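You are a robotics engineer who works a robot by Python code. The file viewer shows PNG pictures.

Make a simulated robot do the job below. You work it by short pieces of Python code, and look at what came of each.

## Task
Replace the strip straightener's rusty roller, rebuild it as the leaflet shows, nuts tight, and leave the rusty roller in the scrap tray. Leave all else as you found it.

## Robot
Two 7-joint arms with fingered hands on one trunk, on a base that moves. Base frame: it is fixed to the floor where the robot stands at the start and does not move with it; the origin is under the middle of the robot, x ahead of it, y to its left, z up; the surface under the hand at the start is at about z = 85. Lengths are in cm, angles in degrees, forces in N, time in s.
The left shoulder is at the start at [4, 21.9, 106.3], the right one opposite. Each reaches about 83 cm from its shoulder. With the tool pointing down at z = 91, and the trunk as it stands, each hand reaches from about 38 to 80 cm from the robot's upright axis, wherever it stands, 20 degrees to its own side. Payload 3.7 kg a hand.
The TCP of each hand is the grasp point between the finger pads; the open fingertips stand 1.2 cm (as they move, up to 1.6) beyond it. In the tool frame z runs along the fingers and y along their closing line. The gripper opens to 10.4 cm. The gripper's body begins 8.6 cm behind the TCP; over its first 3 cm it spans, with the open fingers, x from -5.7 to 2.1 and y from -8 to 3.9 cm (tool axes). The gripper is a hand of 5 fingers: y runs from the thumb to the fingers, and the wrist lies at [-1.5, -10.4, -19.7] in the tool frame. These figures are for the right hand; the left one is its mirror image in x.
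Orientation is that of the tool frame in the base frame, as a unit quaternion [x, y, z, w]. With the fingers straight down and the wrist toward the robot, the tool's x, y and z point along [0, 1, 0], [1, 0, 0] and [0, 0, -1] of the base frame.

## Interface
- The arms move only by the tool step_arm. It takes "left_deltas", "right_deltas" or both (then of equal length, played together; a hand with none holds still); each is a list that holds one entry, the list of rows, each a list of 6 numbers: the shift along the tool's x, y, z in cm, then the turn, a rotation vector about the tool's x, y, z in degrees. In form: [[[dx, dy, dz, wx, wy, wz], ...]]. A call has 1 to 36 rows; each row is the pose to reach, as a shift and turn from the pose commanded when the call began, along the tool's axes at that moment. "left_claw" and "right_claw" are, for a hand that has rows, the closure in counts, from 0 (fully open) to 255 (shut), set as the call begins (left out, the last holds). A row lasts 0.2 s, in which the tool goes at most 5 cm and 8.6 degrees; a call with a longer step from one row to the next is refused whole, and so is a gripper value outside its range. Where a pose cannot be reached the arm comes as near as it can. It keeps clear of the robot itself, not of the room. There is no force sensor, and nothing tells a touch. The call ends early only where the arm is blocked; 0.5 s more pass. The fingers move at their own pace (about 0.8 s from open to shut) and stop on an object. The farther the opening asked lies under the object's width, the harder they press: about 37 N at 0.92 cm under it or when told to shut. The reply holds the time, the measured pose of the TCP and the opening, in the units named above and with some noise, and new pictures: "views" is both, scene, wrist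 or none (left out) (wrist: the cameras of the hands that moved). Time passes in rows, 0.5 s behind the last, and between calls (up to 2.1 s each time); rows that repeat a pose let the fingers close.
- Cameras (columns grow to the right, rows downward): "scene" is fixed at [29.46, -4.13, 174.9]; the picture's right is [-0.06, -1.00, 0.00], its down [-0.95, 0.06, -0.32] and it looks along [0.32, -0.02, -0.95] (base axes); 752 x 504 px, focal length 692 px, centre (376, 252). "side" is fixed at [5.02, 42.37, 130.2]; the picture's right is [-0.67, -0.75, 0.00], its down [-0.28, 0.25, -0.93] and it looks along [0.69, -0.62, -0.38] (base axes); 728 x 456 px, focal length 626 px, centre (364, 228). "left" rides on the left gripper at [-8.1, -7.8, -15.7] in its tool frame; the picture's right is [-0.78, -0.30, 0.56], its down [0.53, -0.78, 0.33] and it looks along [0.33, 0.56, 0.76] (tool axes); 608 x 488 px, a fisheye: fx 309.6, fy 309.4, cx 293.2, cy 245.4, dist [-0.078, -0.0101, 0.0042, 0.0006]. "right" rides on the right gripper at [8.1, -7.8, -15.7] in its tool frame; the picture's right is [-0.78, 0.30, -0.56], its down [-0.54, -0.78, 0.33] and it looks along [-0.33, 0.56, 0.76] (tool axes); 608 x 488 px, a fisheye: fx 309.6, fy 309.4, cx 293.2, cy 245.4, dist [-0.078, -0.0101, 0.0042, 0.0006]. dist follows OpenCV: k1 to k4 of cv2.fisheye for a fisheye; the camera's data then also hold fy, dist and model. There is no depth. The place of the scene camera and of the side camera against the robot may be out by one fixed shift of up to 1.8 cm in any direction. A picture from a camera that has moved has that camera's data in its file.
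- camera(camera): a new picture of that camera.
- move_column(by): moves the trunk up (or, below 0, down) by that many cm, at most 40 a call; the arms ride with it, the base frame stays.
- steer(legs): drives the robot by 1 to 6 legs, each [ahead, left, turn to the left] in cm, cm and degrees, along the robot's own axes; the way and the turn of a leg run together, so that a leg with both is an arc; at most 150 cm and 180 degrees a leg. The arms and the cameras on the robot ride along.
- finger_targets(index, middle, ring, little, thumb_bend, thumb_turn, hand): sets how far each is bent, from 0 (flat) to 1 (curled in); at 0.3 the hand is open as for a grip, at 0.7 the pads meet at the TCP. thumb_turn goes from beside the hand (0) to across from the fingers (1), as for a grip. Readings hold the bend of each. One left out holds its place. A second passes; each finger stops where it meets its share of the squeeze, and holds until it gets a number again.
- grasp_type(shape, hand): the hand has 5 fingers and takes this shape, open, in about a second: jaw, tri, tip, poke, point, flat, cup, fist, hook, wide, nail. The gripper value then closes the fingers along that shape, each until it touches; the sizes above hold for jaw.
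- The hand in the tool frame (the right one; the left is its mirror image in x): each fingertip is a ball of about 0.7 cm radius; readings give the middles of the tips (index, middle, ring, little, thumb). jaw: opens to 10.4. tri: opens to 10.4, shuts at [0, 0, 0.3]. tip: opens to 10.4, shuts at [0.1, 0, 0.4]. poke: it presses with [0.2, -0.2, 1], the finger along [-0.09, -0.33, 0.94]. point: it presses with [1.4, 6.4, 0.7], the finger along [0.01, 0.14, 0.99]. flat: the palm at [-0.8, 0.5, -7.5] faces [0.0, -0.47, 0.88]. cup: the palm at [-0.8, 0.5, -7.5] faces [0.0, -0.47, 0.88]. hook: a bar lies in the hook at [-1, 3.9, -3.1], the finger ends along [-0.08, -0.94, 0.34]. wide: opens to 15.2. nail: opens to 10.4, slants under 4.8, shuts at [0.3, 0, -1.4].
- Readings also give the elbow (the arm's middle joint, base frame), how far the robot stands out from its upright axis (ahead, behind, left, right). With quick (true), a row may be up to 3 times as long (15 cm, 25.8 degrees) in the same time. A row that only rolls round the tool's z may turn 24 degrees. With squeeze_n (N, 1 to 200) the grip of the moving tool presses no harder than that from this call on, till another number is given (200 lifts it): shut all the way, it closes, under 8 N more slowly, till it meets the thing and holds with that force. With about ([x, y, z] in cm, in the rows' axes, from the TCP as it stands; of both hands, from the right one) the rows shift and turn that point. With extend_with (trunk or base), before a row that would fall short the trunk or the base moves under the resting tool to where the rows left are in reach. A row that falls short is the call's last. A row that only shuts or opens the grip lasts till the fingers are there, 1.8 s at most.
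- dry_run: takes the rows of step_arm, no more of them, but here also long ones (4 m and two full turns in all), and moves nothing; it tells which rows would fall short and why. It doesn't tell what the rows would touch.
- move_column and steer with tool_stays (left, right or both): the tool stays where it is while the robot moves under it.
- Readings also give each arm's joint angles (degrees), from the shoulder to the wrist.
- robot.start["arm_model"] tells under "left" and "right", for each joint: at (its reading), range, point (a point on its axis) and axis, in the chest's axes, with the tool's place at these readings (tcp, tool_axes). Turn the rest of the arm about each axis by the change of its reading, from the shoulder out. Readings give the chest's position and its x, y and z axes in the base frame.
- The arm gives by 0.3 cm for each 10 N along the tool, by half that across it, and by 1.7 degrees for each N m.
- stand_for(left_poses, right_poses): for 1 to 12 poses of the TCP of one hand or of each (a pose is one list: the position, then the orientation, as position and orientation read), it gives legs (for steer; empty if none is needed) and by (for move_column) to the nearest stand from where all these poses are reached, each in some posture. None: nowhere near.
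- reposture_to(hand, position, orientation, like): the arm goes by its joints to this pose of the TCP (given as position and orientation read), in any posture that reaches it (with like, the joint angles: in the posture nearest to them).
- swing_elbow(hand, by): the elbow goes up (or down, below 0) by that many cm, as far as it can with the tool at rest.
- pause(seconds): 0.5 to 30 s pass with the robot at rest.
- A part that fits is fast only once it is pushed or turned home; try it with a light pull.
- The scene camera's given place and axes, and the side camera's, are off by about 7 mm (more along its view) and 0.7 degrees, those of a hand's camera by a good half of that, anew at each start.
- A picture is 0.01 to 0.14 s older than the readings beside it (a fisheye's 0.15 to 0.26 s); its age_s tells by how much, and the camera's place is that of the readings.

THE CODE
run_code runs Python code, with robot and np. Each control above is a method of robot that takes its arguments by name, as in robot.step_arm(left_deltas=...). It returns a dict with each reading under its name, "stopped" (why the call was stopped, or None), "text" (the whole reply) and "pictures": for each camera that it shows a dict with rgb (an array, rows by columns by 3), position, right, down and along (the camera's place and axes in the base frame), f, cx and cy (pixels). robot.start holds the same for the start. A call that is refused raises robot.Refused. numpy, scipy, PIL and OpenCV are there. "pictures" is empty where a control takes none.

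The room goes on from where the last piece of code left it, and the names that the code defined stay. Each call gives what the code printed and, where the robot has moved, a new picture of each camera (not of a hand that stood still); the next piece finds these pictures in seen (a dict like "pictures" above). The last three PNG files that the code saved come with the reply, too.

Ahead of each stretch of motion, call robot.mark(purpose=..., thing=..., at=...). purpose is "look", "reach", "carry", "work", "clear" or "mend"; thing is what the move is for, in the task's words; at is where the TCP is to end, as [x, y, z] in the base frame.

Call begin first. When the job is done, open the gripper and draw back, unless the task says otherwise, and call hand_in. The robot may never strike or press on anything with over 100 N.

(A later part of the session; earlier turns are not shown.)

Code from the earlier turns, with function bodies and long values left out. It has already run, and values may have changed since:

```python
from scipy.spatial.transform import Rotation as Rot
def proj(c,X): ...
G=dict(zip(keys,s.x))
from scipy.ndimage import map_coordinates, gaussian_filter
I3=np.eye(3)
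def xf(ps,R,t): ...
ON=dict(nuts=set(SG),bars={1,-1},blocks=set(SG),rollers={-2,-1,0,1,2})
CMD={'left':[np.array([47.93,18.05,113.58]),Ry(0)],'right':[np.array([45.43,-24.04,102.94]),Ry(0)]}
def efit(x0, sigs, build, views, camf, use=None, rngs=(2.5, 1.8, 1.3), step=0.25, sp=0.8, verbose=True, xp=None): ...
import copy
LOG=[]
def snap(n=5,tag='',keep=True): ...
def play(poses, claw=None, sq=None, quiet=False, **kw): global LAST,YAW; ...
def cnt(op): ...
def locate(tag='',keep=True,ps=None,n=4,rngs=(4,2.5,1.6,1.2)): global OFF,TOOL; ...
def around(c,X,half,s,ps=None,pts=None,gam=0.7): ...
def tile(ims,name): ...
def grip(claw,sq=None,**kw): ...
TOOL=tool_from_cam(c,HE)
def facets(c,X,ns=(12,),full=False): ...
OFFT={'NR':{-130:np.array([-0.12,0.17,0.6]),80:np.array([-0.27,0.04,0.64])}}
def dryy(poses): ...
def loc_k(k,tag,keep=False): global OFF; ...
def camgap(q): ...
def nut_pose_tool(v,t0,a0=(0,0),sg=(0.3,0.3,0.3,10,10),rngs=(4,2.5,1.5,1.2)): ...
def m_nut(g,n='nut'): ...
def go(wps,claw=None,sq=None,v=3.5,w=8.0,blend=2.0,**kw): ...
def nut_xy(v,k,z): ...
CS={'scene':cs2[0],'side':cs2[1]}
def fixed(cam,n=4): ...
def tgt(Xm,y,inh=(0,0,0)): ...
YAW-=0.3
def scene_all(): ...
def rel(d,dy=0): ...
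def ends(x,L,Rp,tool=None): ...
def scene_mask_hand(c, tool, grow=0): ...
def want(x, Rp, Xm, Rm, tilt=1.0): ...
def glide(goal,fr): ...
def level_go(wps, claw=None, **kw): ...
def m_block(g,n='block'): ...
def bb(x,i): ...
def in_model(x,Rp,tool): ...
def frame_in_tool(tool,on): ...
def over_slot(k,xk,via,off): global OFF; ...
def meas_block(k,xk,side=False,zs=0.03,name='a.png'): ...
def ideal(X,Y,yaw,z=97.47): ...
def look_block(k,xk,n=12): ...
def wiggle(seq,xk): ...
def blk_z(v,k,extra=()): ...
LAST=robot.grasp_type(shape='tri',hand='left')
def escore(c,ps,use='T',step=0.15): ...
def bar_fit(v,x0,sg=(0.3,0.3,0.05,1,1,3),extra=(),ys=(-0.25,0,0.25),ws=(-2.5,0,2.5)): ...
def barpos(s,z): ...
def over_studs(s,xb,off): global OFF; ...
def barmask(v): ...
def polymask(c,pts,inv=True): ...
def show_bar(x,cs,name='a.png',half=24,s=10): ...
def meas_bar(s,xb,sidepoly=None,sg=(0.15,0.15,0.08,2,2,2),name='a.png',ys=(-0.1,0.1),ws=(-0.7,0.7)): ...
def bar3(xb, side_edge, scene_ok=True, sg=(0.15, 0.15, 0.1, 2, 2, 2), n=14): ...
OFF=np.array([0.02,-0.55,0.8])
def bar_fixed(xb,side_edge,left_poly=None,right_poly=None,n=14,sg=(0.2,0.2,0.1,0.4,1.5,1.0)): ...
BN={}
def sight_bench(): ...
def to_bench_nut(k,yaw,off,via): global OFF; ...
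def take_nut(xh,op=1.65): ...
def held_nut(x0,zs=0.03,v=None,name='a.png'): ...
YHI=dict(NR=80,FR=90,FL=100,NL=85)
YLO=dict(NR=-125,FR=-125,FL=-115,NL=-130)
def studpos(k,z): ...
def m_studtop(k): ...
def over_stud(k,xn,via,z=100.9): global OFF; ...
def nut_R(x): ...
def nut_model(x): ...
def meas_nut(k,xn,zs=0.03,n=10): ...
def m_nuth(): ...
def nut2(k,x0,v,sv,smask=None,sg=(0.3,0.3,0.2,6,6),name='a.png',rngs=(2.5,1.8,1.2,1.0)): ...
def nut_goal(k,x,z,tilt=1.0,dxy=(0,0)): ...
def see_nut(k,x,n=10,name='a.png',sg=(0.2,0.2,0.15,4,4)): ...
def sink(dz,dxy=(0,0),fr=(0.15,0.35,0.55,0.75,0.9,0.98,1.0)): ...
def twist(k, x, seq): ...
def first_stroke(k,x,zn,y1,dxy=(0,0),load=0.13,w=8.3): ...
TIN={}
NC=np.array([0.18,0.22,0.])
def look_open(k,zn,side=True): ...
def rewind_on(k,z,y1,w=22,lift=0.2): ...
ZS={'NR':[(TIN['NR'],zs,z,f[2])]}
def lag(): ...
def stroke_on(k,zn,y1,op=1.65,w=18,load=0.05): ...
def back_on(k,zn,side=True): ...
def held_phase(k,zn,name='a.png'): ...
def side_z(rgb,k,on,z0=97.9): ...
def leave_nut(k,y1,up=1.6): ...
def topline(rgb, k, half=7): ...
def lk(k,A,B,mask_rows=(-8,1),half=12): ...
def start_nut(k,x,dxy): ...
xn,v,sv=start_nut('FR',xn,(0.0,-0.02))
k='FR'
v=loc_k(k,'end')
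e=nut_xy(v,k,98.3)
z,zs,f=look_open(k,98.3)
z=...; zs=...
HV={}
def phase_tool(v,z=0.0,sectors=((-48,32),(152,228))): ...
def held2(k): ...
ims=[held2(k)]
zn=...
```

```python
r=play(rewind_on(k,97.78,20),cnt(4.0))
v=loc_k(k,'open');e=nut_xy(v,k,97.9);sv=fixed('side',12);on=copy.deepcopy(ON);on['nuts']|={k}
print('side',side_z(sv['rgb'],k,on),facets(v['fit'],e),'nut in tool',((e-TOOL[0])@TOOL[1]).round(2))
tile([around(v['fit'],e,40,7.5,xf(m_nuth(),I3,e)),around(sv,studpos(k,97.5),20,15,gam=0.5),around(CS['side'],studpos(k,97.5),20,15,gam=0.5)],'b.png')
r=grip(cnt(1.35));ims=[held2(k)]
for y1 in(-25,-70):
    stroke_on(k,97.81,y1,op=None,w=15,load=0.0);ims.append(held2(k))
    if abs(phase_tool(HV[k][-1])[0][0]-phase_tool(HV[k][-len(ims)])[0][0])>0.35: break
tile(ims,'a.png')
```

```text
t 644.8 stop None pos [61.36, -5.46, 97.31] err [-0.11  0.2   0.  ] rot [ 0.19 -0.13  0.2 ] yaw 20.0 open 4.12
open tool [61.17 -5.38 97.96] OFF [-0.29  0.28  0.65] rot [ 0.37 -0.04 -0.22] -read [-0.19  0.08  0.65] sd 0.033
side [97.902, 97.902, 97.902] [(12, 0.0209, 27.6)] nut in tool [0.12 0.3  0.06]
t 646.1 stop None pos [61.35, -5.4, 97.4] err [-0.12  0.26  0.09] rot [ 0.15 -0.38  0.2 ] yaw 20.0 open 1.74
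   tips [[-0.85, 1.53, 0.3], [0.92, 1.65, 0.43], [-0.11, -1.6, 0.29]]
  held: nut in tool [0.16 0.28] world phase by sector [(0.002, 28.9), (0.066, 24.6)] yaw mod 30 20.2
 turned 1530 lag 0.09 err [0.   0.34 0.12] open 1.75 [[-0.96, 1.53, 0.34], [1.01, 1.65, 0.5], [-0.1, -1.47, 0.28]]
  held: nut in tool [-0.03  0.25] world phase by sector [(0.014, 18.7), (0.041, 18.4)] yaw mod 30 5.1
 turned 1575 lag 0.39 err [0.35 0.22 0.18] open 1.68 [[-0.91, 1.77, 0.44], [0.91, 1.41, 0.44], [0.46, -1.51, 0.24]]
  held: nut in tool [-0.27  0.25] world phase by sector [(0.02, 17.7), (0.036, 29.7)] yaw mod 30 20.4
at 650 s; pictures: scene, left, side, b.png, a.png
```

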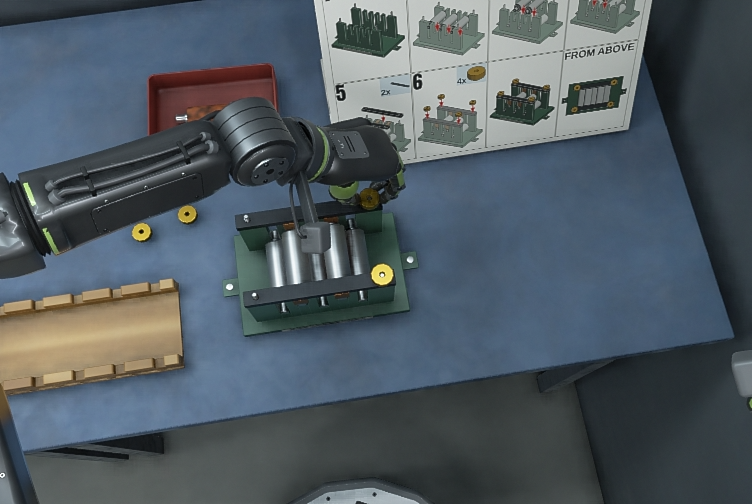

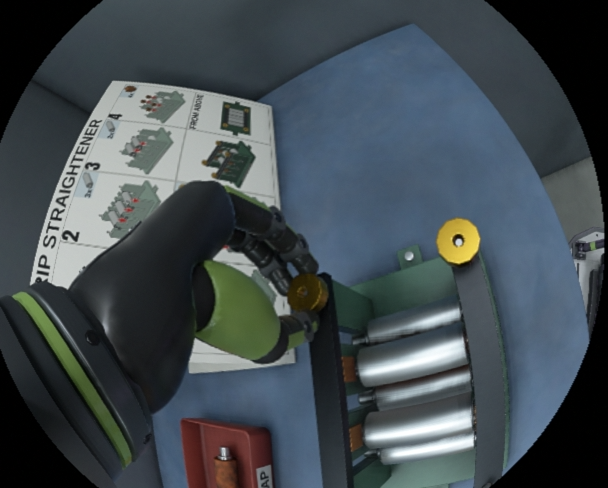

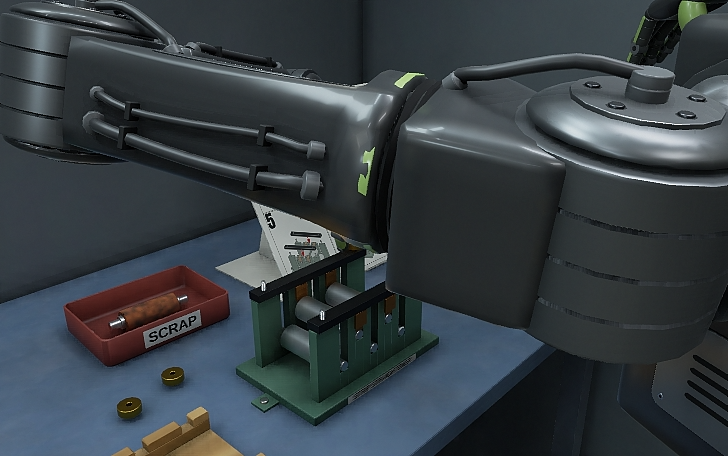

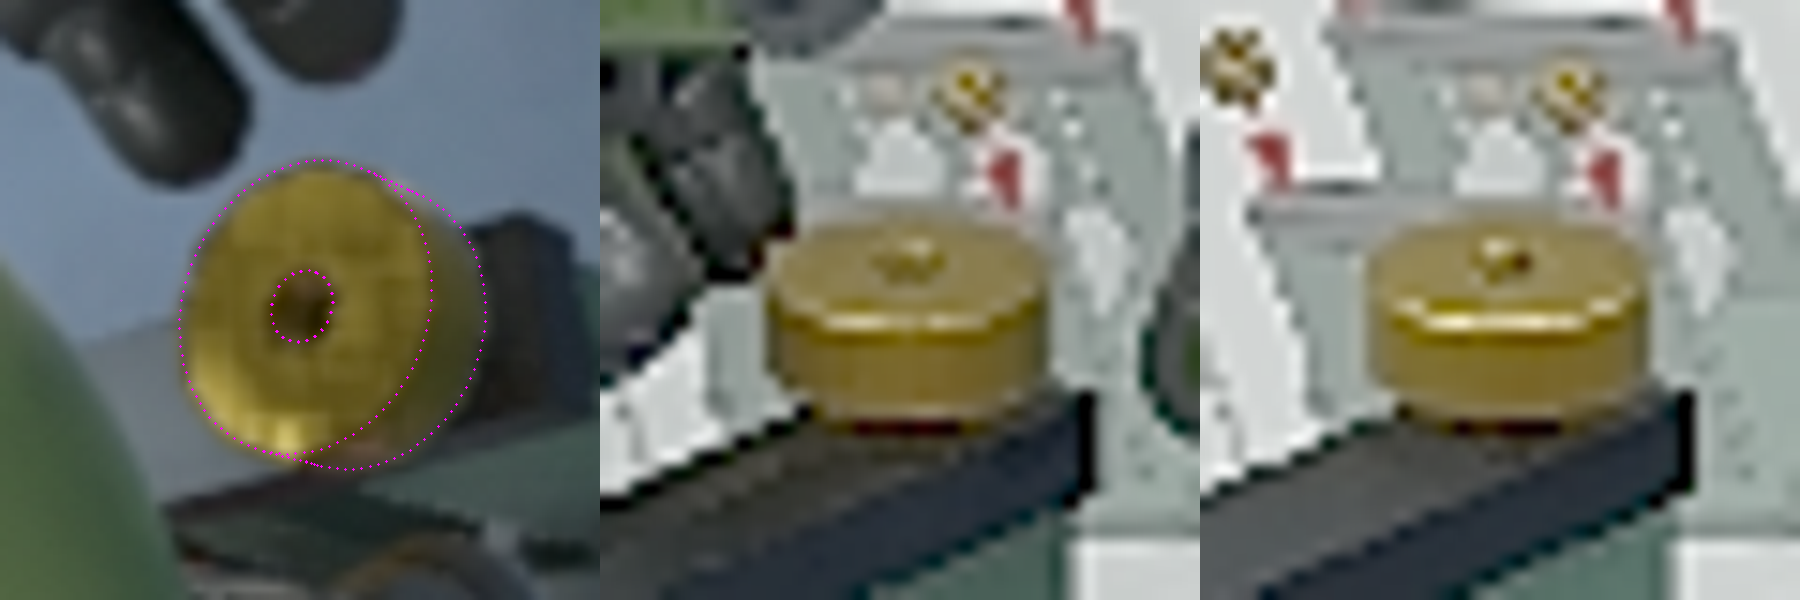

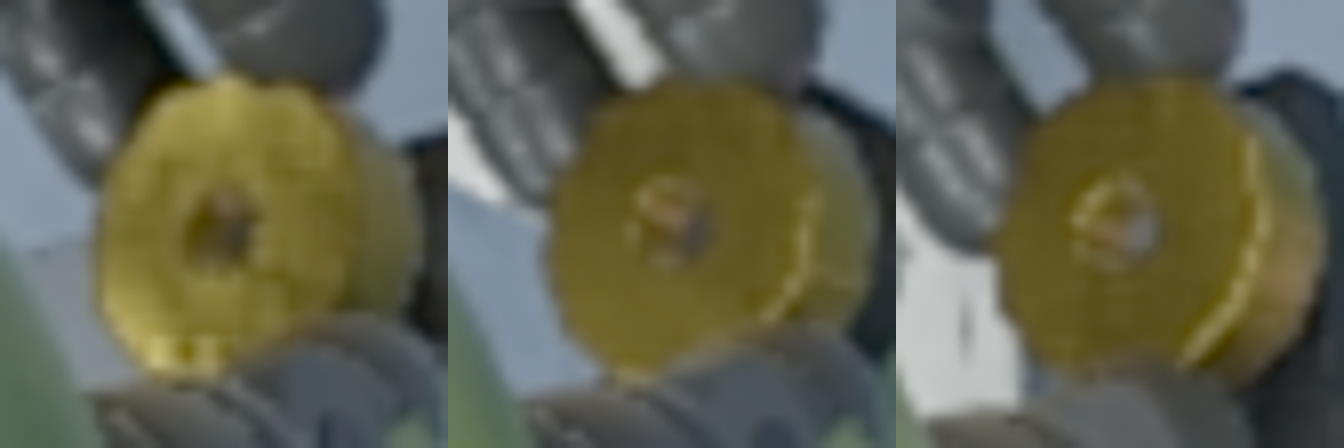

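```python
prev=None
for i,l in enumerate(LOG):
    r=l[2]
    if r.get('left_shape')=='tri' and r['left_opening']<2.6 and 97<r['left_position'][2]<98.2 and r['time_s']<330:
        R=Rot.from_quat(r['left_orientation']).as_matrix();lg=Rot.from_matrix(R@l[0][1].T).as_rotvec(degrees=True)[2];e=l[0][1].T@(np.array(r['left_position'])-l[0][0])
        print(i,r['time_s'],r['left_position'][:2],'yaw',round(l[1]),'lag',round(lg,2),'err_t',e.round(2)[:2],'op',r['left_opening'],[r['left_fingertips'][j][:2] for j in(0,1,4)])
```

```text
3 10.7 [51.98, -6.08] yaw -130 lag 0.23 err_t [ 0.05 -0.09] op 1.41 [[-0.8, 1.72], [1.18, 1.23], [-0.61, -1.46]]
4 14.5 [50.93, -6.49] yaw 80 lag -0.21 err_t [ 0.82 -0.43] op 0.92 [[-1.21, 1.95], [1.08, -0.17], [-0.12, -1.2]]
7 20.9 [51.67, -6.04] yaw -130 lag 0.12 err_t [-0.3  -0.04] op 1.94 [[-0.83, 1.51], [0.78, 1.69], [-0.21, -1.55]]
8 22.9 [51.6, -5.96] yaw -85 lag 0.16 err_t [-0.2  -0.13] op 2.08 [[-0.93, 1.49], [1.01, 1.76], [-0.15, -1.5]]
9 25.9 [51.97, -6.48] yaw 65 lag 0.04 err_t [ 0.01 -0.08] op 2.09 [[-0.88, 1.4], [0.9, 1.72], [-0.16, -1.54]]
11 31.1 [51.65, -5.89] yaw -130 lag 0.01 err_t [-0.33  0.06] op 1.98 [[-0.88, 1.45], [0.93, 1.8], [-0.01, -1.49]]
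12 34.8 [51.97, -6.36] yaw 80 lag 0.24 err_t [0.05 0.02] op 1.97 [[-0.86, 1.38], [0.89, 1.78], [0.02, -1.63]]
14 40.8 [51.91, -6.18] yaw -190 lag 0.18 err_t [-0.04  0.22] op 1.89 [[-0.79, 1.57], [0.88, 1.57], [-0.06, -1.45]]
15 45.0 [51.84, -6.28] yaw 80 lag 0.02 err_t [0.19 0.08] op 1.92 [[-0.89, 1.57], [0.87, 1.58], [-0.01, -1.58]]
17 50.9 [52.09, -5.99] yaw -180 lag -0.16 err_t [-0.13  0.03] op 2.06 [[-0.86, 1.51], [0.96, 1.83], [-0.15, -1.51]]
18 54.6 [52.04, -6.34] yaw 80 lag 0.13 err_t [-0.02  0.06] op 1.98 [[-0.84, 1.44], [0.9, 1.71], [0.03, -1.61]]
20 60.9 [52.05, -5.96] yaw -180 lag 0.4 err_t [-0.16  0.07] op 2.05 [[-0.9, 1.55], [0.82, 1.83], [-0.02, -1.41]]
21 64.9 [51.88, -6.37] yaw 80 lag 0.24 err_t [ 0.13 -0.  ] op 1.99 [[-0.82, 1.62], [1.02, 1.68], [0.09, -1.64]]
23 70.7 [51.82, -5.89] yaw -160 lag 0.11 err_t [-0.27  0.16] op 1.86 [[-0.94, 1.5], [0.92, 1.73], [0.03, -1.6]]
24 74.3 [51.91, -6.22] yaw 80 lag 0.13 err_t [0.13 0.15] op 1.8 [[-0.94, 1.5], [0.81, 1.58], [0.1, -1.76]]
31 91.1 [61.41, -5.02] yaw -125 lag -0.17 err_t [-0.24  0.05] op 1.75 [[-0.91, 1.46], [0.91, 1.67], [0.02, -1.62]]
32 94.9 [61.49, -5.43] yaw 90 lag 0.11 err_t [0.2  0.04] op 1.92 [[-0.91, 1.46], [0.96, 1.65], [-0.08, -1.63]]
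34 100.3 [61.6, -5.09] yaw -125 lag 0.2 err_t [-0.08 -0.03] op 1.9 [[-0.81, 1.6], [0.8, 1.63], [-0.04, -1.65]]
35 104.0 [61.52, -5.29] yaw 90 lag -0.34 err_t [0.23 0.15] op 2.03 [[-0.78, 1.61], [0.92, 1.72], [-0.02, -1.6]]
37 108.9 [61.6, -5.14] yaw -125 lag 0.2 err_t [-0.03  0.04] op 2.04 [[-0.93, 1.6], [0.88, 1.55], [0.01, -1.61]]
38 112.7 [61.59, -5.4] yaw 90 lag 0.23 err_t [0.23 0.03] op 1.96 [[-0.9, 1.55], [0.87, 1.76], [0.16, -1.6]]
40 118.5 [61.51, -4.94] yaw -125 lag 0.09 err_t [-0.21 -0.07] op 2.15 [[-0.88, 1.61], [1.01, 1.76], [-0.02, -1.49]]
41 122.2 [61.68, -5.29] yaw 90 lag 0.0 err_t [0.16 0.12] op 1.89 [[-0.92, 1.52], [0.88, 1.74], [0.11, -1.63]]
43 127.9 [61.57, -4.93] yaw -125 lag -0.02 err_t [-0.17 -0.1 ] op 2.02 [[-0.9, 1.64], [0.79, 1.73], [-0.04, -1.57]]
44 131.3 [61.6, -5.25] yaw 90 lag -0.11 err_t [0.25 0.15] op 2.05 [[-0.91, 1.54], [0.97, 1.76], [0.04, -1.66]]
46 137.2 [61.56, -4.87] yaw -125 lag 0.09 err_t [-0.22 -0.1 ] op 2.06 [[-0.85, 1.68], [0.97, 1.76], [-0.12, -1.39]]
47 141.0 [61.67, -5.4] yaw 90 lag 0.23 err_t [ 0.23 -0.01] op 2.03 [[-0.85, 1.59], [0.9, 1.61], [0.14, -1.61]]
49 146.4 [61.38, -5.08] yaw -125 lag 0.31 err_t [-0.23  0.08] op 2.02 [[-0.98, 1.47], [0.9, 1.68], [-0.01, -1.71]]
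50 150.9 [61.72, -5.33] yaw 90 lag -0.11 err_t [0.17 0.04] op 1.91 [[-0.77, 1.45], [0.84, 1.49], [-0.02, -1.77]]
56 164.3 [59.94, 10.05] yaw -115 lag 0.18 err_t [-0.27 -0.15] op 1.97 [[-0.85, 1.59], [1.08, 1.85], [-0.1, -1.51]]
57 168.0 [60.28, 9.54] yaw 100 lag 0.33 err_t [0.08 0.26] op 1.83 [[-0.97, 1.5], [0.95, 1.77], [0.03, -1.48]]
59 172.8 [59.87, 10.08] yaw -115 lag 0.4 err_t [-0.2  -0.08] op 1.92 [[-0.93, 1.46], [0.65, 1.78], [-0.22, -1.42]]
60 176.5 [60.36, 9.42] yaw 100 lag 0.44 err_t [-0.05  0.09] op 2.1 [[-0.9, 1.44], [0.82, 1.87], [-0.1, -1.42]]
62 181.6 [59.99, 9.91] yaw -115 lag 0.04 err_t [-0.13  0.06] op 1.81 [[-0.84, 1.47], [0.87, 1.67], [0.0, -1.61]]
63 185.3 [60.11, 9.59] yaw 100 lag 0.1 err_t [0.09 0.22] op 1.96 [[-0.85, 1.58], [0.87, 1.67], [0.0, -1.61]]
65 191.1 [60.05, 9.91] yaw -115 lag 0.04 err_t [-0.08  0.02] op 2.31 [[-0.87, 1.57], [1.07, 1.53], [0.0, -1.5]]
66 194.7 [60.09, 9.63] yaw 100 lag -0.02 err_t [0.12 0.25] op 1.97 [[-0.87, 1.51], [0.91, 1.71], [-0.07, -1.67]]
68 200.3 [60.08, 10.05] yaw -115 lag 0.29 err_t [-0.09 -0.09] op 1.82 [[-1.03, 1.53], [0.91, 1.73], [-0.04, -1.44]]
69 203.8 [60.15, 9.57] yaw 100 lag -0.02 err_t [0.07 0.17] op 2.05 [[-0.94, 1.66], [0.86, 1.76], [-0.03, -1.52]]
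71 208.4 [60.06, 9.86] yaw -115 lag 0.29 err_t [-0.07  0.13] op 2.07 [[-0.9, 1.62], [0.9, 1.67], [-0.04, -1.38]]
72 212.0 [60.09, 9.54] yaw 100 lag -0.24 err_t [0.17 0.08] op 2.03 [[-0.86, 1.72], [1.04, 1.69], [0.02, -1.48]]
74 216.6 [60.03, 9.98] yaw -115 lag -0.07 err_t [-0.15 -0.02] op 2.04 [[-0.97, 1.68], [0.87, 1.72], [-0.17, -1.47]]
75 220.8 [60.05, 9.64] yaw 100 lag 0.1 err_t [0.23 0.13] op 2.12 [[-0.87, 1.65], [0.87, 1.72], [-0.05, -1.5]]
80 234.1 [50.24, 8.97] yaw -130 lag -0.13 err_t [-0.15  0.03] op 2.08 [[-0.9, 1.62], [0.95, 1.83], [0.03, -1.46]]
81 237.8 [50.34, 8.49] yaw 85 lag 0.19 err_t [0.28 0.01] op 1.83 [[-0.81, 1.59], [0.87, 1.77], [0.03, -1.46]]
83 243.5 [50.27, 8.89] yaw -130 lag 0.23 err_t [-0.11  0.11] op 1.91 [[-0.93, 1.66], [0.97, 1.57], [-0.18, -1.39]]
84 247.3 [50.25, 8.63] yaw 85 lag -0.16 err_t [0.39 0.1 ] op 1.93 [[-0.8, 1.64], [0.86, 1.71], [-0.03, -1.56]]
86 251.8 [50.33, 9.05] yaw -130 lag 0.12 err_t [-0.11 -0.09] op 2.08 [[-0.75, 1.58], [0.91, 1.8], [-0.07, -1.47]]
87 255.7 [50.48, 8.61] yaw 85 lag 0.07 err_t [0.21 0.1 ] op 2.01 [[-0.75, 1.58], [0.79, 1.82], [-0.02, -1.63]]
89 261.4 [50.22, 8.94] yaw -130 lag 0.01 err_t [-0.15  0.11] op 2.01 [[-0.88, 1.58], [0.87, 1.79], [-0.01, -1.61]]
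90 265.1 [50.42, 8.5] yaw 85 lag 0.53 err_t [ 0.23 -0.04] op 1.89 [[-0.76, 1.45], [0.87, 1.79], [0.14, -1.62]]
92 270.0 [50.27, 8.95] yaw -130 lag 0.12 err_t [-0.12  0.05] op 1.95 [[-0.93, 1.56], [0.89, 1.7], [0.04, -1.47]]
93 274.1 [50.39, 8.54] yaw 85 lag 0.07 err_t [ 0.25 -0.  ] op 2.1 [[-0.77, 1.6], [0.89, 1.7], [0.05, -1.49]]
95 279.4 [50.21, 9.09] yaw -130 lag 0.01 err_t [-0.23 -0.01] op 1.93 [[-0.77, 1.59], [0.93, 1.82], [0.01, -1.43]]
96 283.2 [50.33, 8.52] yaw 85 lag 0.19 err_t [ 0.31 -0.03] op 2.0 [[-0.89, 1.58], [0.93, 1.82], [-0.06, -1.51]]
98 288.6 [50.28, 8.96] yaw -130 lag 0.01 err_t [-0.12  0.06] op 2.04 [[-0.92, 1.67], [0.87, 1.73], [0.02, -1.58]]
99 292.3 [50.41, 8.68] yaw 85 lag -0.16 err_t [0.23 0.12] op 1.92 [[-0.92, 1.67], [0.87, 1.73], [-0.09, -1.63]]
at 650 s; pictures: none, as the robot has not moved
```

```python
leave_nut('FR',0)
ON['nuts']=set(ON['nuts'])|{'FR'}
v=locate('chk',False,n=10)
for kk in('NR','FR'): print(kk,facets(v['fit'],nut_xy(v,kk,97.9)))
```

```text
t 653.0 stop None pos [61.28, -4.99, 98.97] err [-0.03  0.22  0.13] rot [-0.08 -0.24 -0.  ] yaw 0.0 open 4.09
left tool [61.12 -4.79 99.41] OFF [-0.19  0.42  0.57] rot [-0.14  0.05 -1.  ] -read [-0.16  0.2   0.44] sd 0.03
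side z [97.906, 97.906, 97.906] orig 97.896 hand z 98.014 [(12, 0.0161, 25.4)]
chk tool [61.11 -4.8  99.4 ] OFF [-0.2   0.42  0.56] rot [-0.1  -0.04 -1.03] -read [-0.17  0.19  0.43] sd 0.027
NR [(12, 0.0178, 20.6)]
FR [(12, 0.0164, 25.4)]
at 653 s; pictures: scene, left, side, a.png
```

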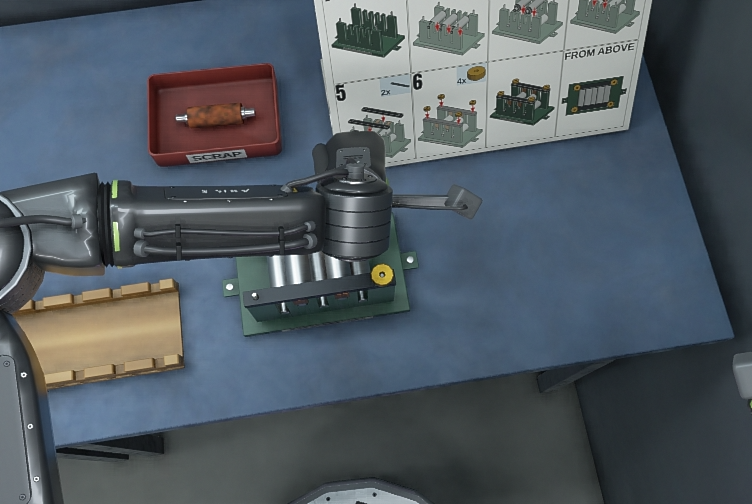

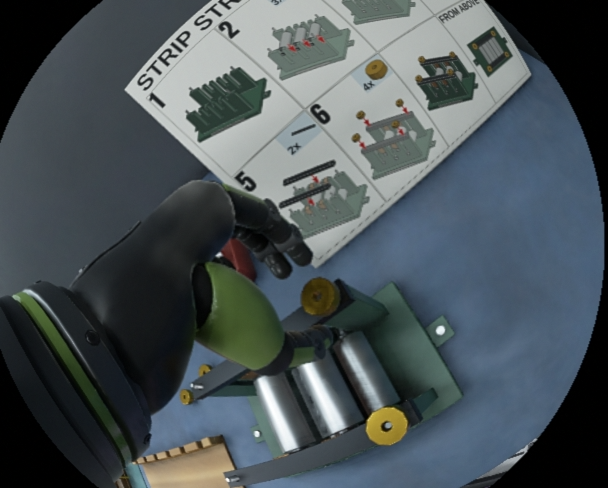

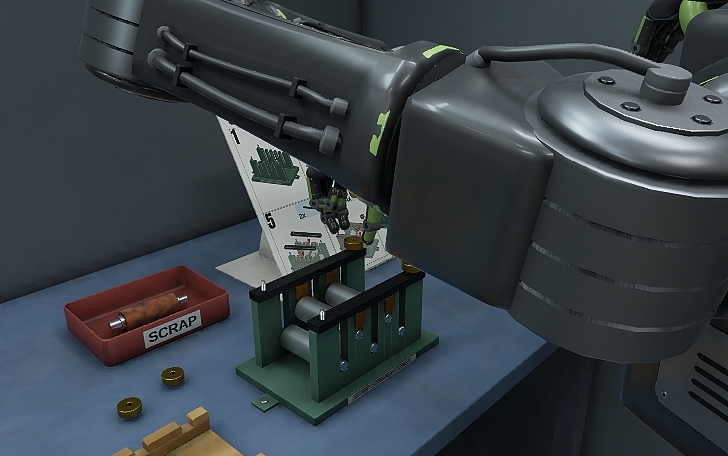

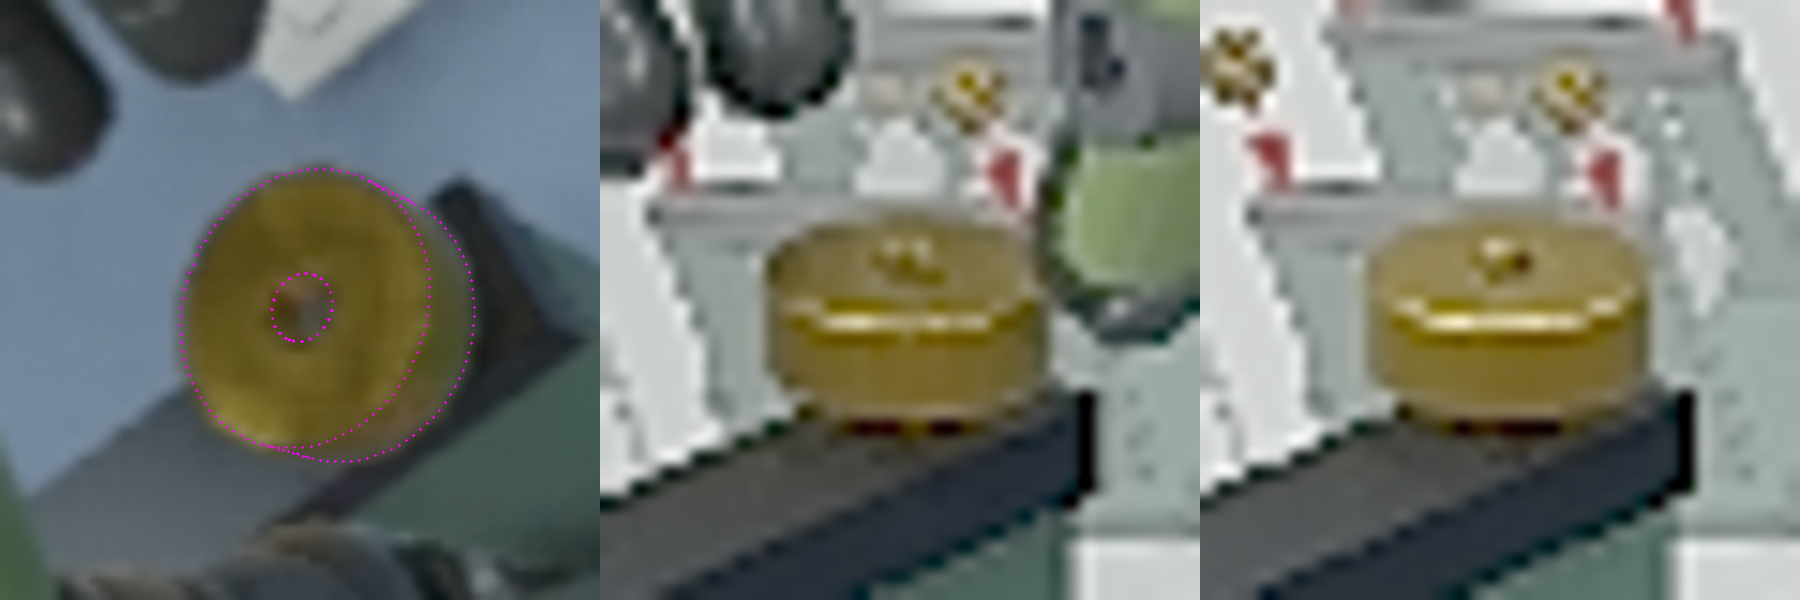

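```python
xh=to_bench_nut('FL',-12,[-0.25,0.0,0.62],[(np.array([64,14,100.]),-10)])
```

```text
t 656.1 stop None pos [64.89, 19.82, 88.48] err [-0.11  0.45  0.18] rot [ 0.32 -0.03 -0.02] yaw -12.0 open 4.09
[36.9, 42.56, 120.89]
nut in tool [-0.15  0.26  2.11 -0.38  0.24] free z [-0.17  0.24  2.06 -0.28  0.17] 2.28
at 656 s; pictures: scene, left, side, a.png
```

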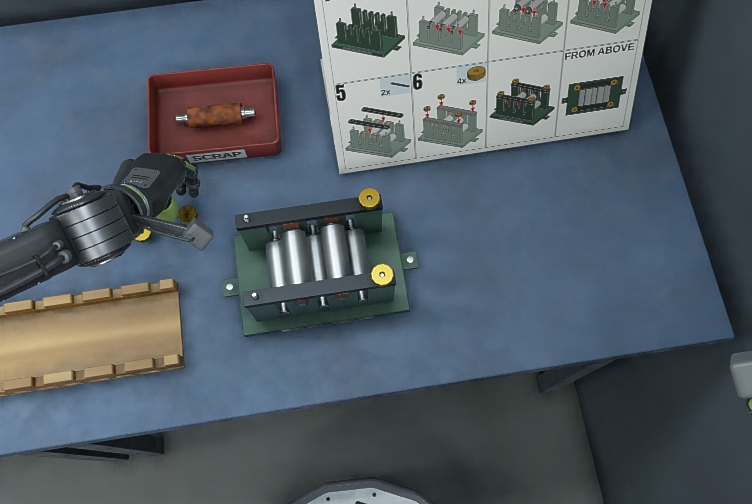

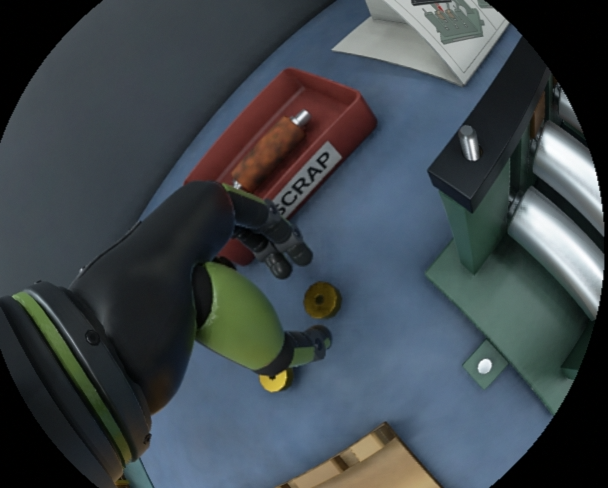

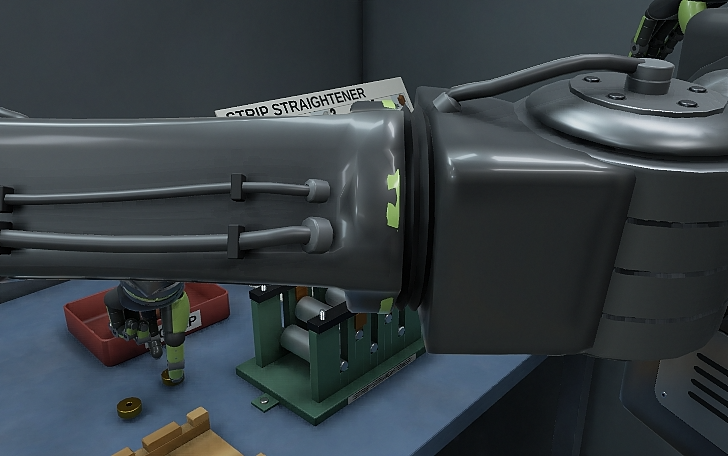

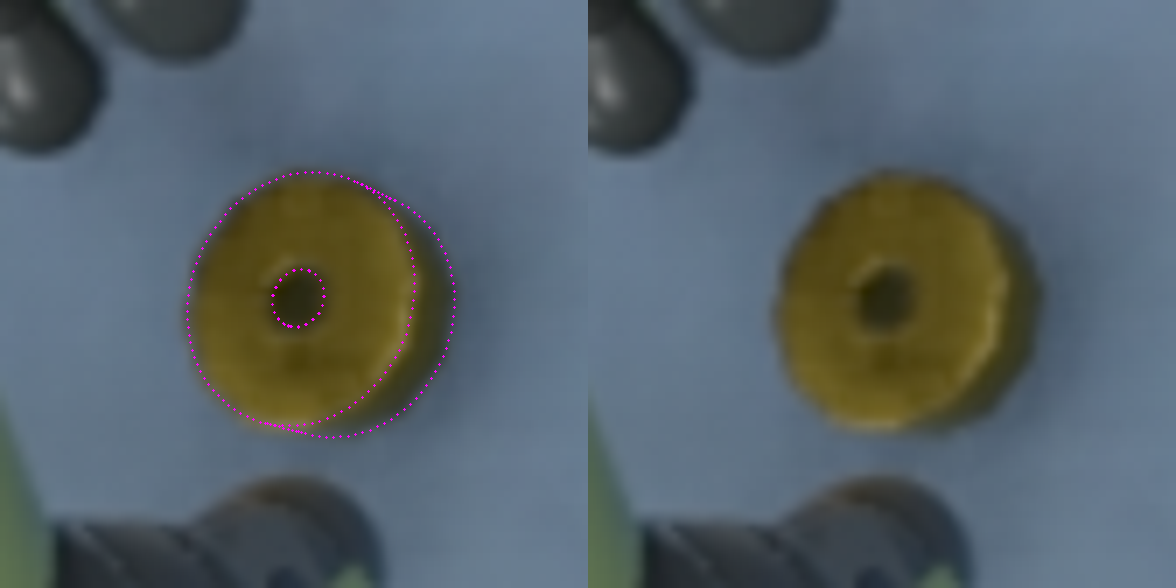

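```python
k='FL';xn=take_nut(xh);xn=np.array([xn[0],xn[1]-0.15,xn[2]-0.1,0,-1])
OFFT['FL']={-115:np.array([-0.25,-0.05,0.6]),100:np.array([-0.28,-0.1,0.62])}
over_stud(k,xn,[(np.array([64,17,101.]),25)],z=100.7)
xn,v,sv=meas_nut(k,xn);xn=nut2(k,xn,v,sv,name='b.png')
```

```text
t 658.0 stop None pos [64.88, 19.32, 86.37] err [-0.08  0.29  0.28] rot [ 0.32 -0.03 -0.02] yaw -12.0 open 4.09
t 659.1 stop None pos [64.87, 19.32, 86.36] err [-0.09  0.29  0.27] rot [ 0.32 -0.03 -0.02] yaw -12.0 open 1.32
   tips [[-0.84, 0.87, 0.17], [0.98, 0.0, -0.34], [-0.15, 0.44, -0.51]]
held nut [ 0.19  0.59 -0.01 -0.01  3.04] sd [0.07 0.03 0.03 2.61 4.2 ] free z [ 0.19  0.6   0.   -0.27  4.44] 0.53
t 664.6 stop None pos [60.3, 9.49, 100.1] err [-0.11  0.27  0.03] rot [ 0.25 -0.21  0.1 ] yaw 100.0 open 1.53
[46.14, 22.74, 128.48] [[-0.83, 1.51, 0.33], [0.91, 1.44, 0.39], [2.48, -0.69, -5.53], [3.69, -0.73, -6.27], [0.01, -1.6, 0.25]]
nut tool [ 60.15   9.04 100.54] OFF [-0.27 -0.18  0.47] rot [0.33 0.35 0.05] -read [-0.15 -0.45  0.44] sd 0.034
held nut [ 0.65  0.48 -0.11 -1.37 -0.34] sd [0.03 0.03 0.03 5.07 2.58] free z [ 0.69  0.5  -0.06 -1.47 -1.27] 0.9
  top [-4.6000e-01 -7.0000e-02  1.0066e+02] bottom [-4.600e-01 -3.000e-02  9.931e+01] axis [ 0.001 -0.031  1.   ]
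nut [ 0.67  0.47 -0.01 -0.84  7.29] sd [0.01 0.02 0.01 1.65 0.97] top [-0.47, -0.09, 100.56] bottom [-0.65, -0.07, 99.22] axis [ 0.133 -0.011  0.991]
at 665 s; pictures: scene, left, side, a.png, b.png
```

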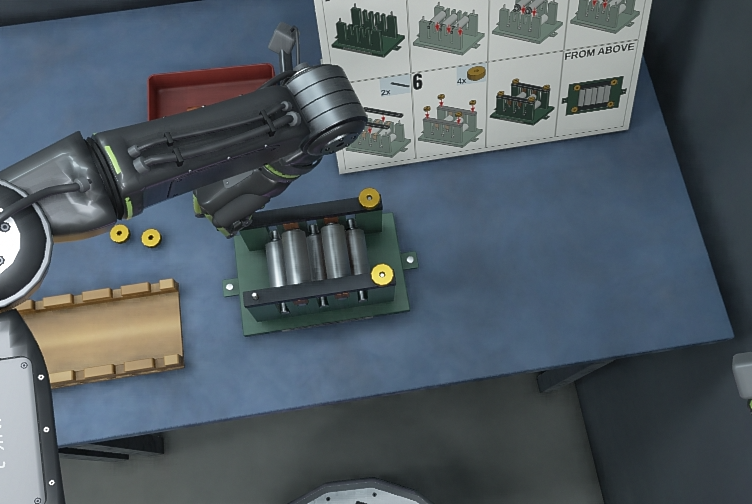

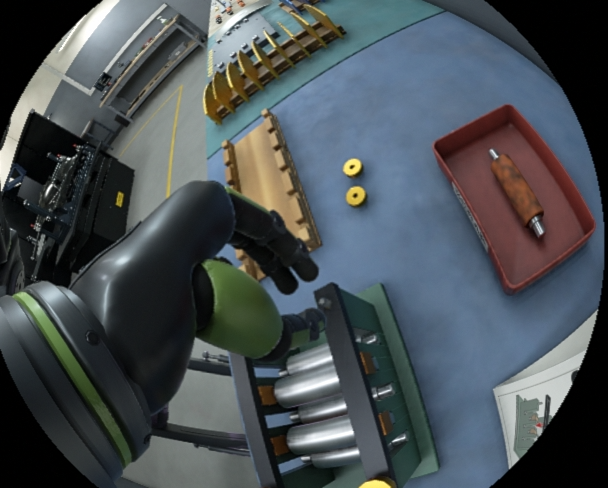

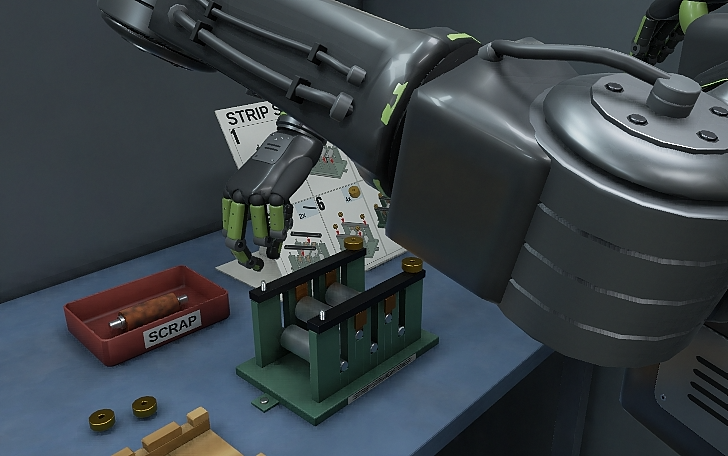

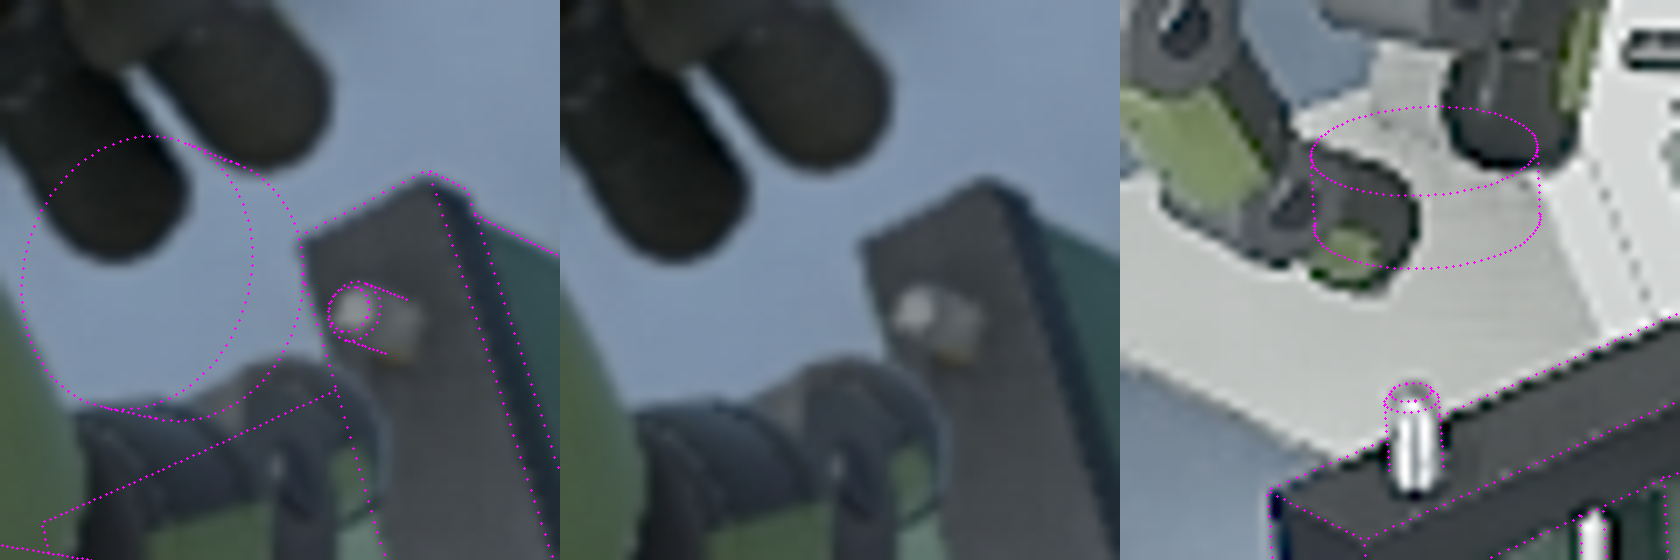

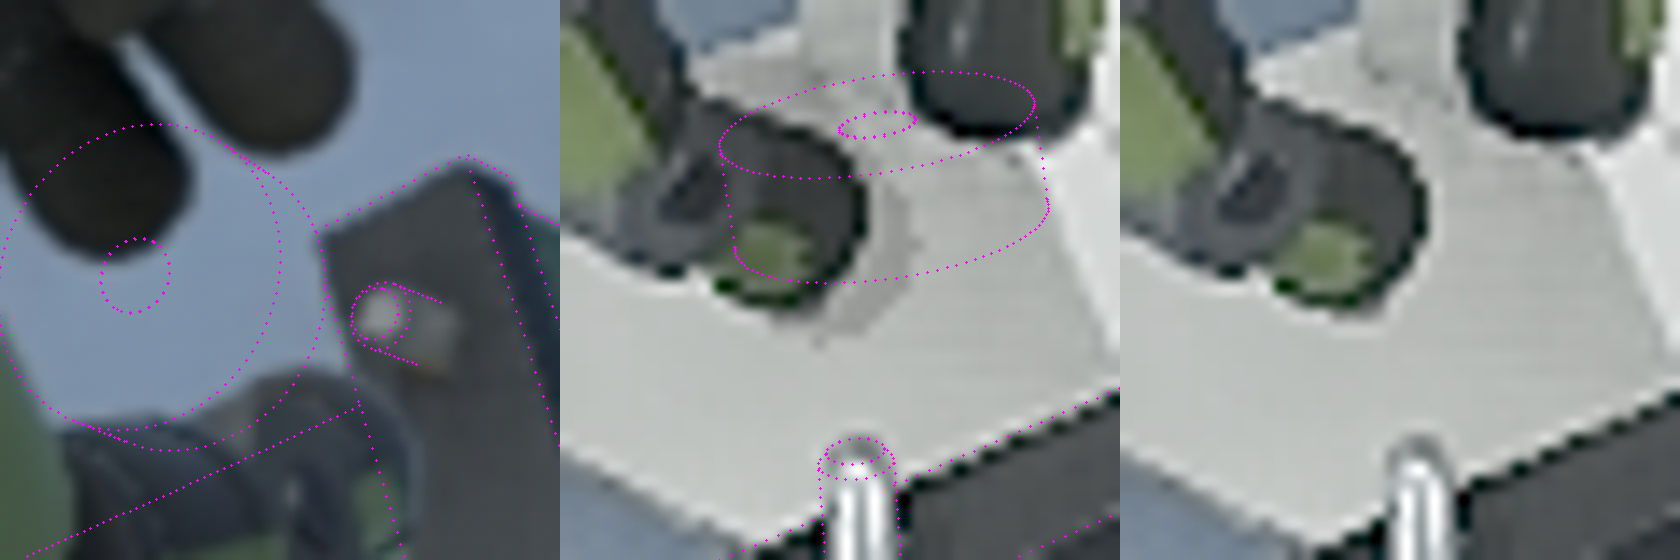

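```python
sc=fixed('scene',10)
def px2bench(c,u,z=86.92):
    d=np.array(c['along'])+np.array(c['right'])*(u[0]-c['cx'])/c['f']+np.array(c['down'])*(u[1]-c['cy'])/c['f'];return c['position']+d*(z-c['position'][2])/d[2]
for kk,u in(('FL',(151,237)),('NL',(120,232))):
    g=px2bench(sc,u);x,s=efit(np.zeros(2),(0.5,0.5),lambda x,i:xf(m_nut(G,'T'),I3,g+np.r_[x,0]),[sc],lambda x,i:sc,rngs=(4,2.5,1.5),step=0.12,verbose=False);BN[kk]=g+np.r_[x,0]
print(BN['FL'].round(2),BN['NL'].round(2),np.linalg.norm(BN['FL']-BN['NL']))
tile([around(sc,(BN['FL']+BN['NL'])/2,35,8,xf(m_nuth(),I3,BN['FL'])+xf(m_nuth(),I3,BN['NL'])),around(fixed('side',8),(BN['FL']+BN['NL'])/2,40,7)],'b.png')
NP=np.array([0.05,0.2,0.])
OFF=np.array([-0.2,-0.1,0.7]);robot.mark(purpose='mend',thing='nut',at=[float(a) for a in tgt(BN['FL'],-12,NP)[0]])
wp=[(np.array([61,19,101.]),25),tgt(BN['FL']+[0,0,7],-10,NP),tgt(BN['FL']+[0,0,2.0],-12,NP)]
t=dryy(wp+[tgt(BN['FL'],-12,NP)]);assert 'every' in t,t
r=go(wp,claw=cnt(4.0),v=4,w=8.3,blend=2.0)
xh=sight_bench()
```

```text
[61.91 24.12 86.92] [62.77 28.36 86.92] 4.330494131013483
t 669.2 stop None pos [61.74, 24.45, 88.34] err [-0.16  0.24  0.12] rot [ 0.06 -0.25  0.39] yaw -12.0 open 3.77
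nut in tool [ 0.04  0.27  1.97 -0.14  0.47] free z [ 0.03  0.26  1.94 -0.11  0.38] 2.21
at 669 s; pictures: scene, left, side, b.png, a.png
```

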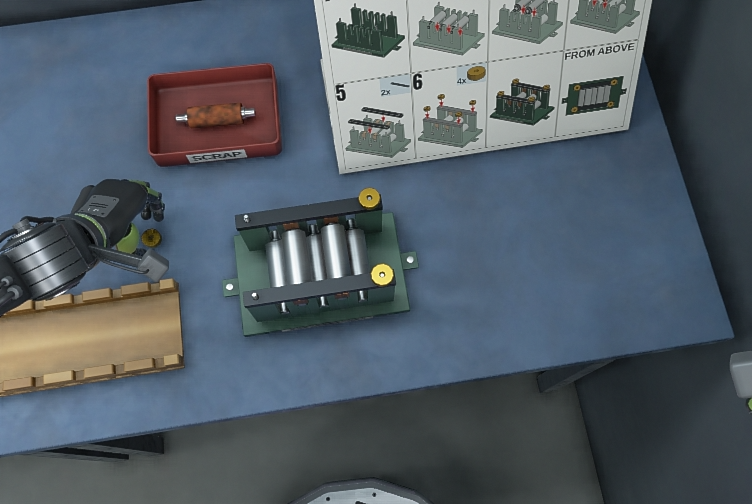

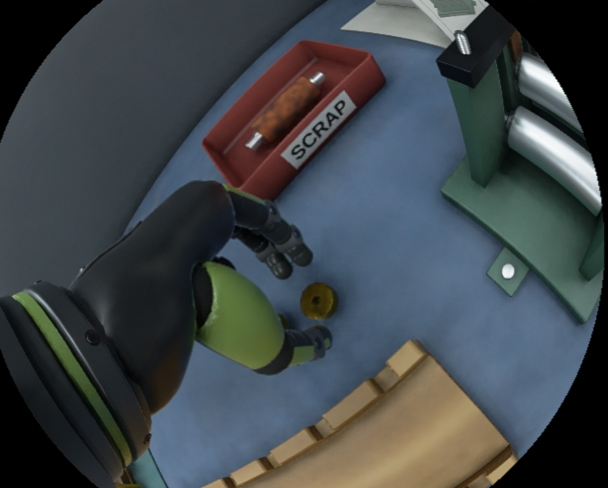

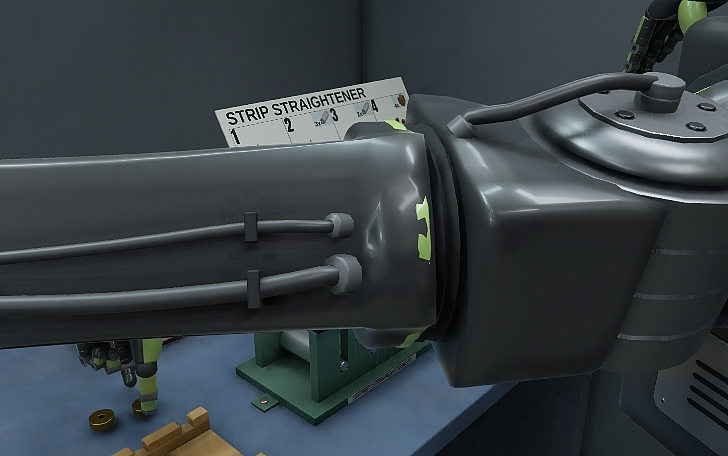

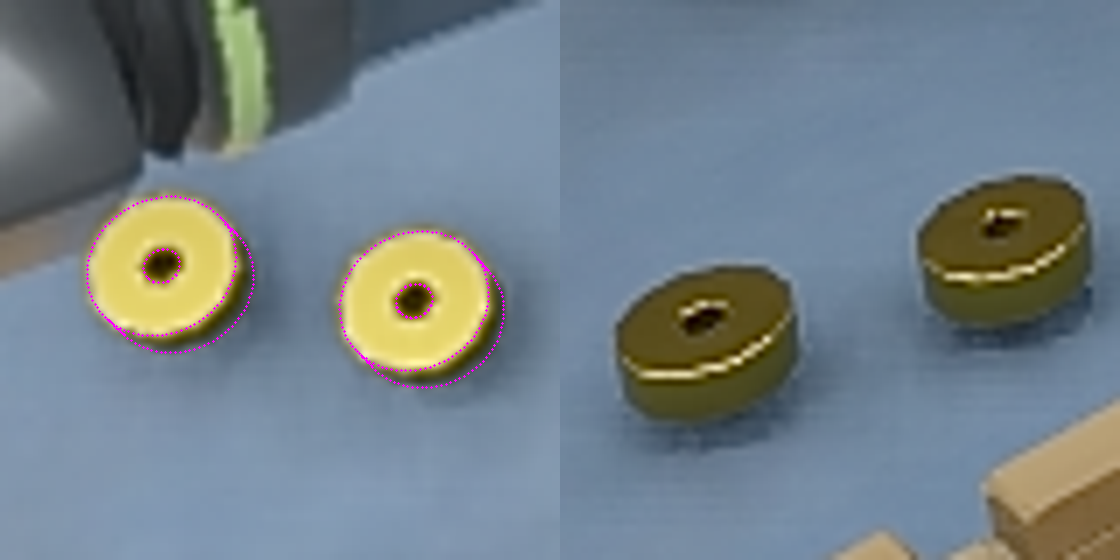

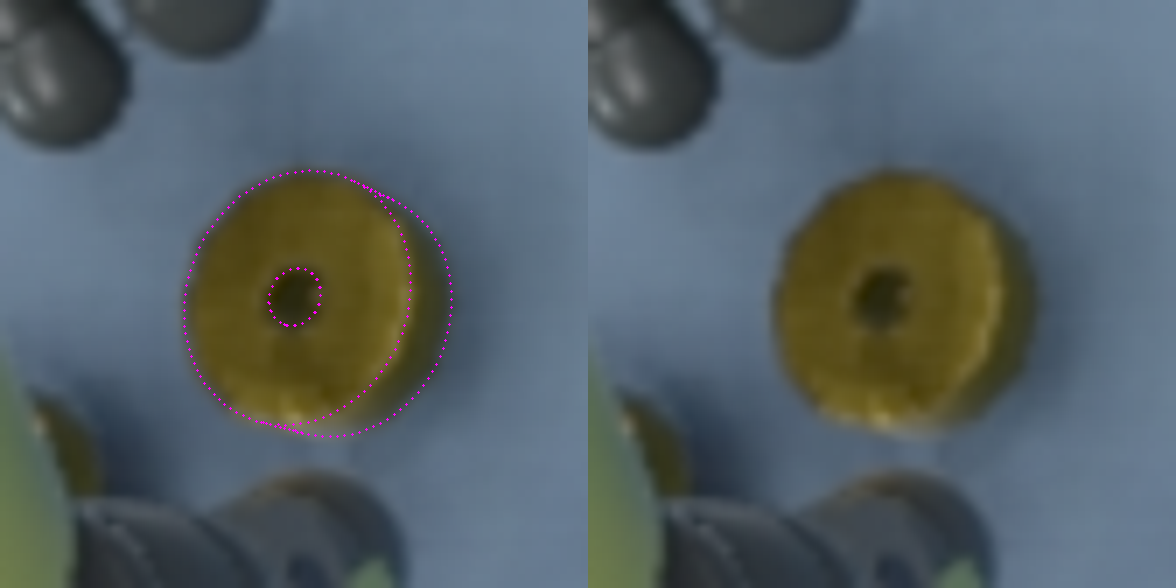

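```python
robot.mark(purpose='reach',thing='nut',at=[float(a) for a in CMD['left'][0]-[0,0,2]])
r=go([rel(xh[:3]-np.r_[NP[:2],-0.08])],v=1.2)
xh=sight_bench();print(r['left_fingertips'])
```

```text
t 670.3 stop None pos [61.83, 24.52, 86.45] err [-0.14  0.33  0.28] rot [ 0.06 -0.25  0.39] yaw -12.0 open 3.77
nut in tool [ 0.09  0.19  0.09 -0.02  0.24] free z [ 0.14  0.23  0.18 -0.03  0.17] 1.94
[[-0.81, 2.66, 0.39], [0.84, 2.74, 0.37], [2.48, -0.69, -5.53], [3.69, -0.73, -6.27], [0.03, -2.78, 0.32]]
at 670 s; pictures: scene, left, side, a.png
```

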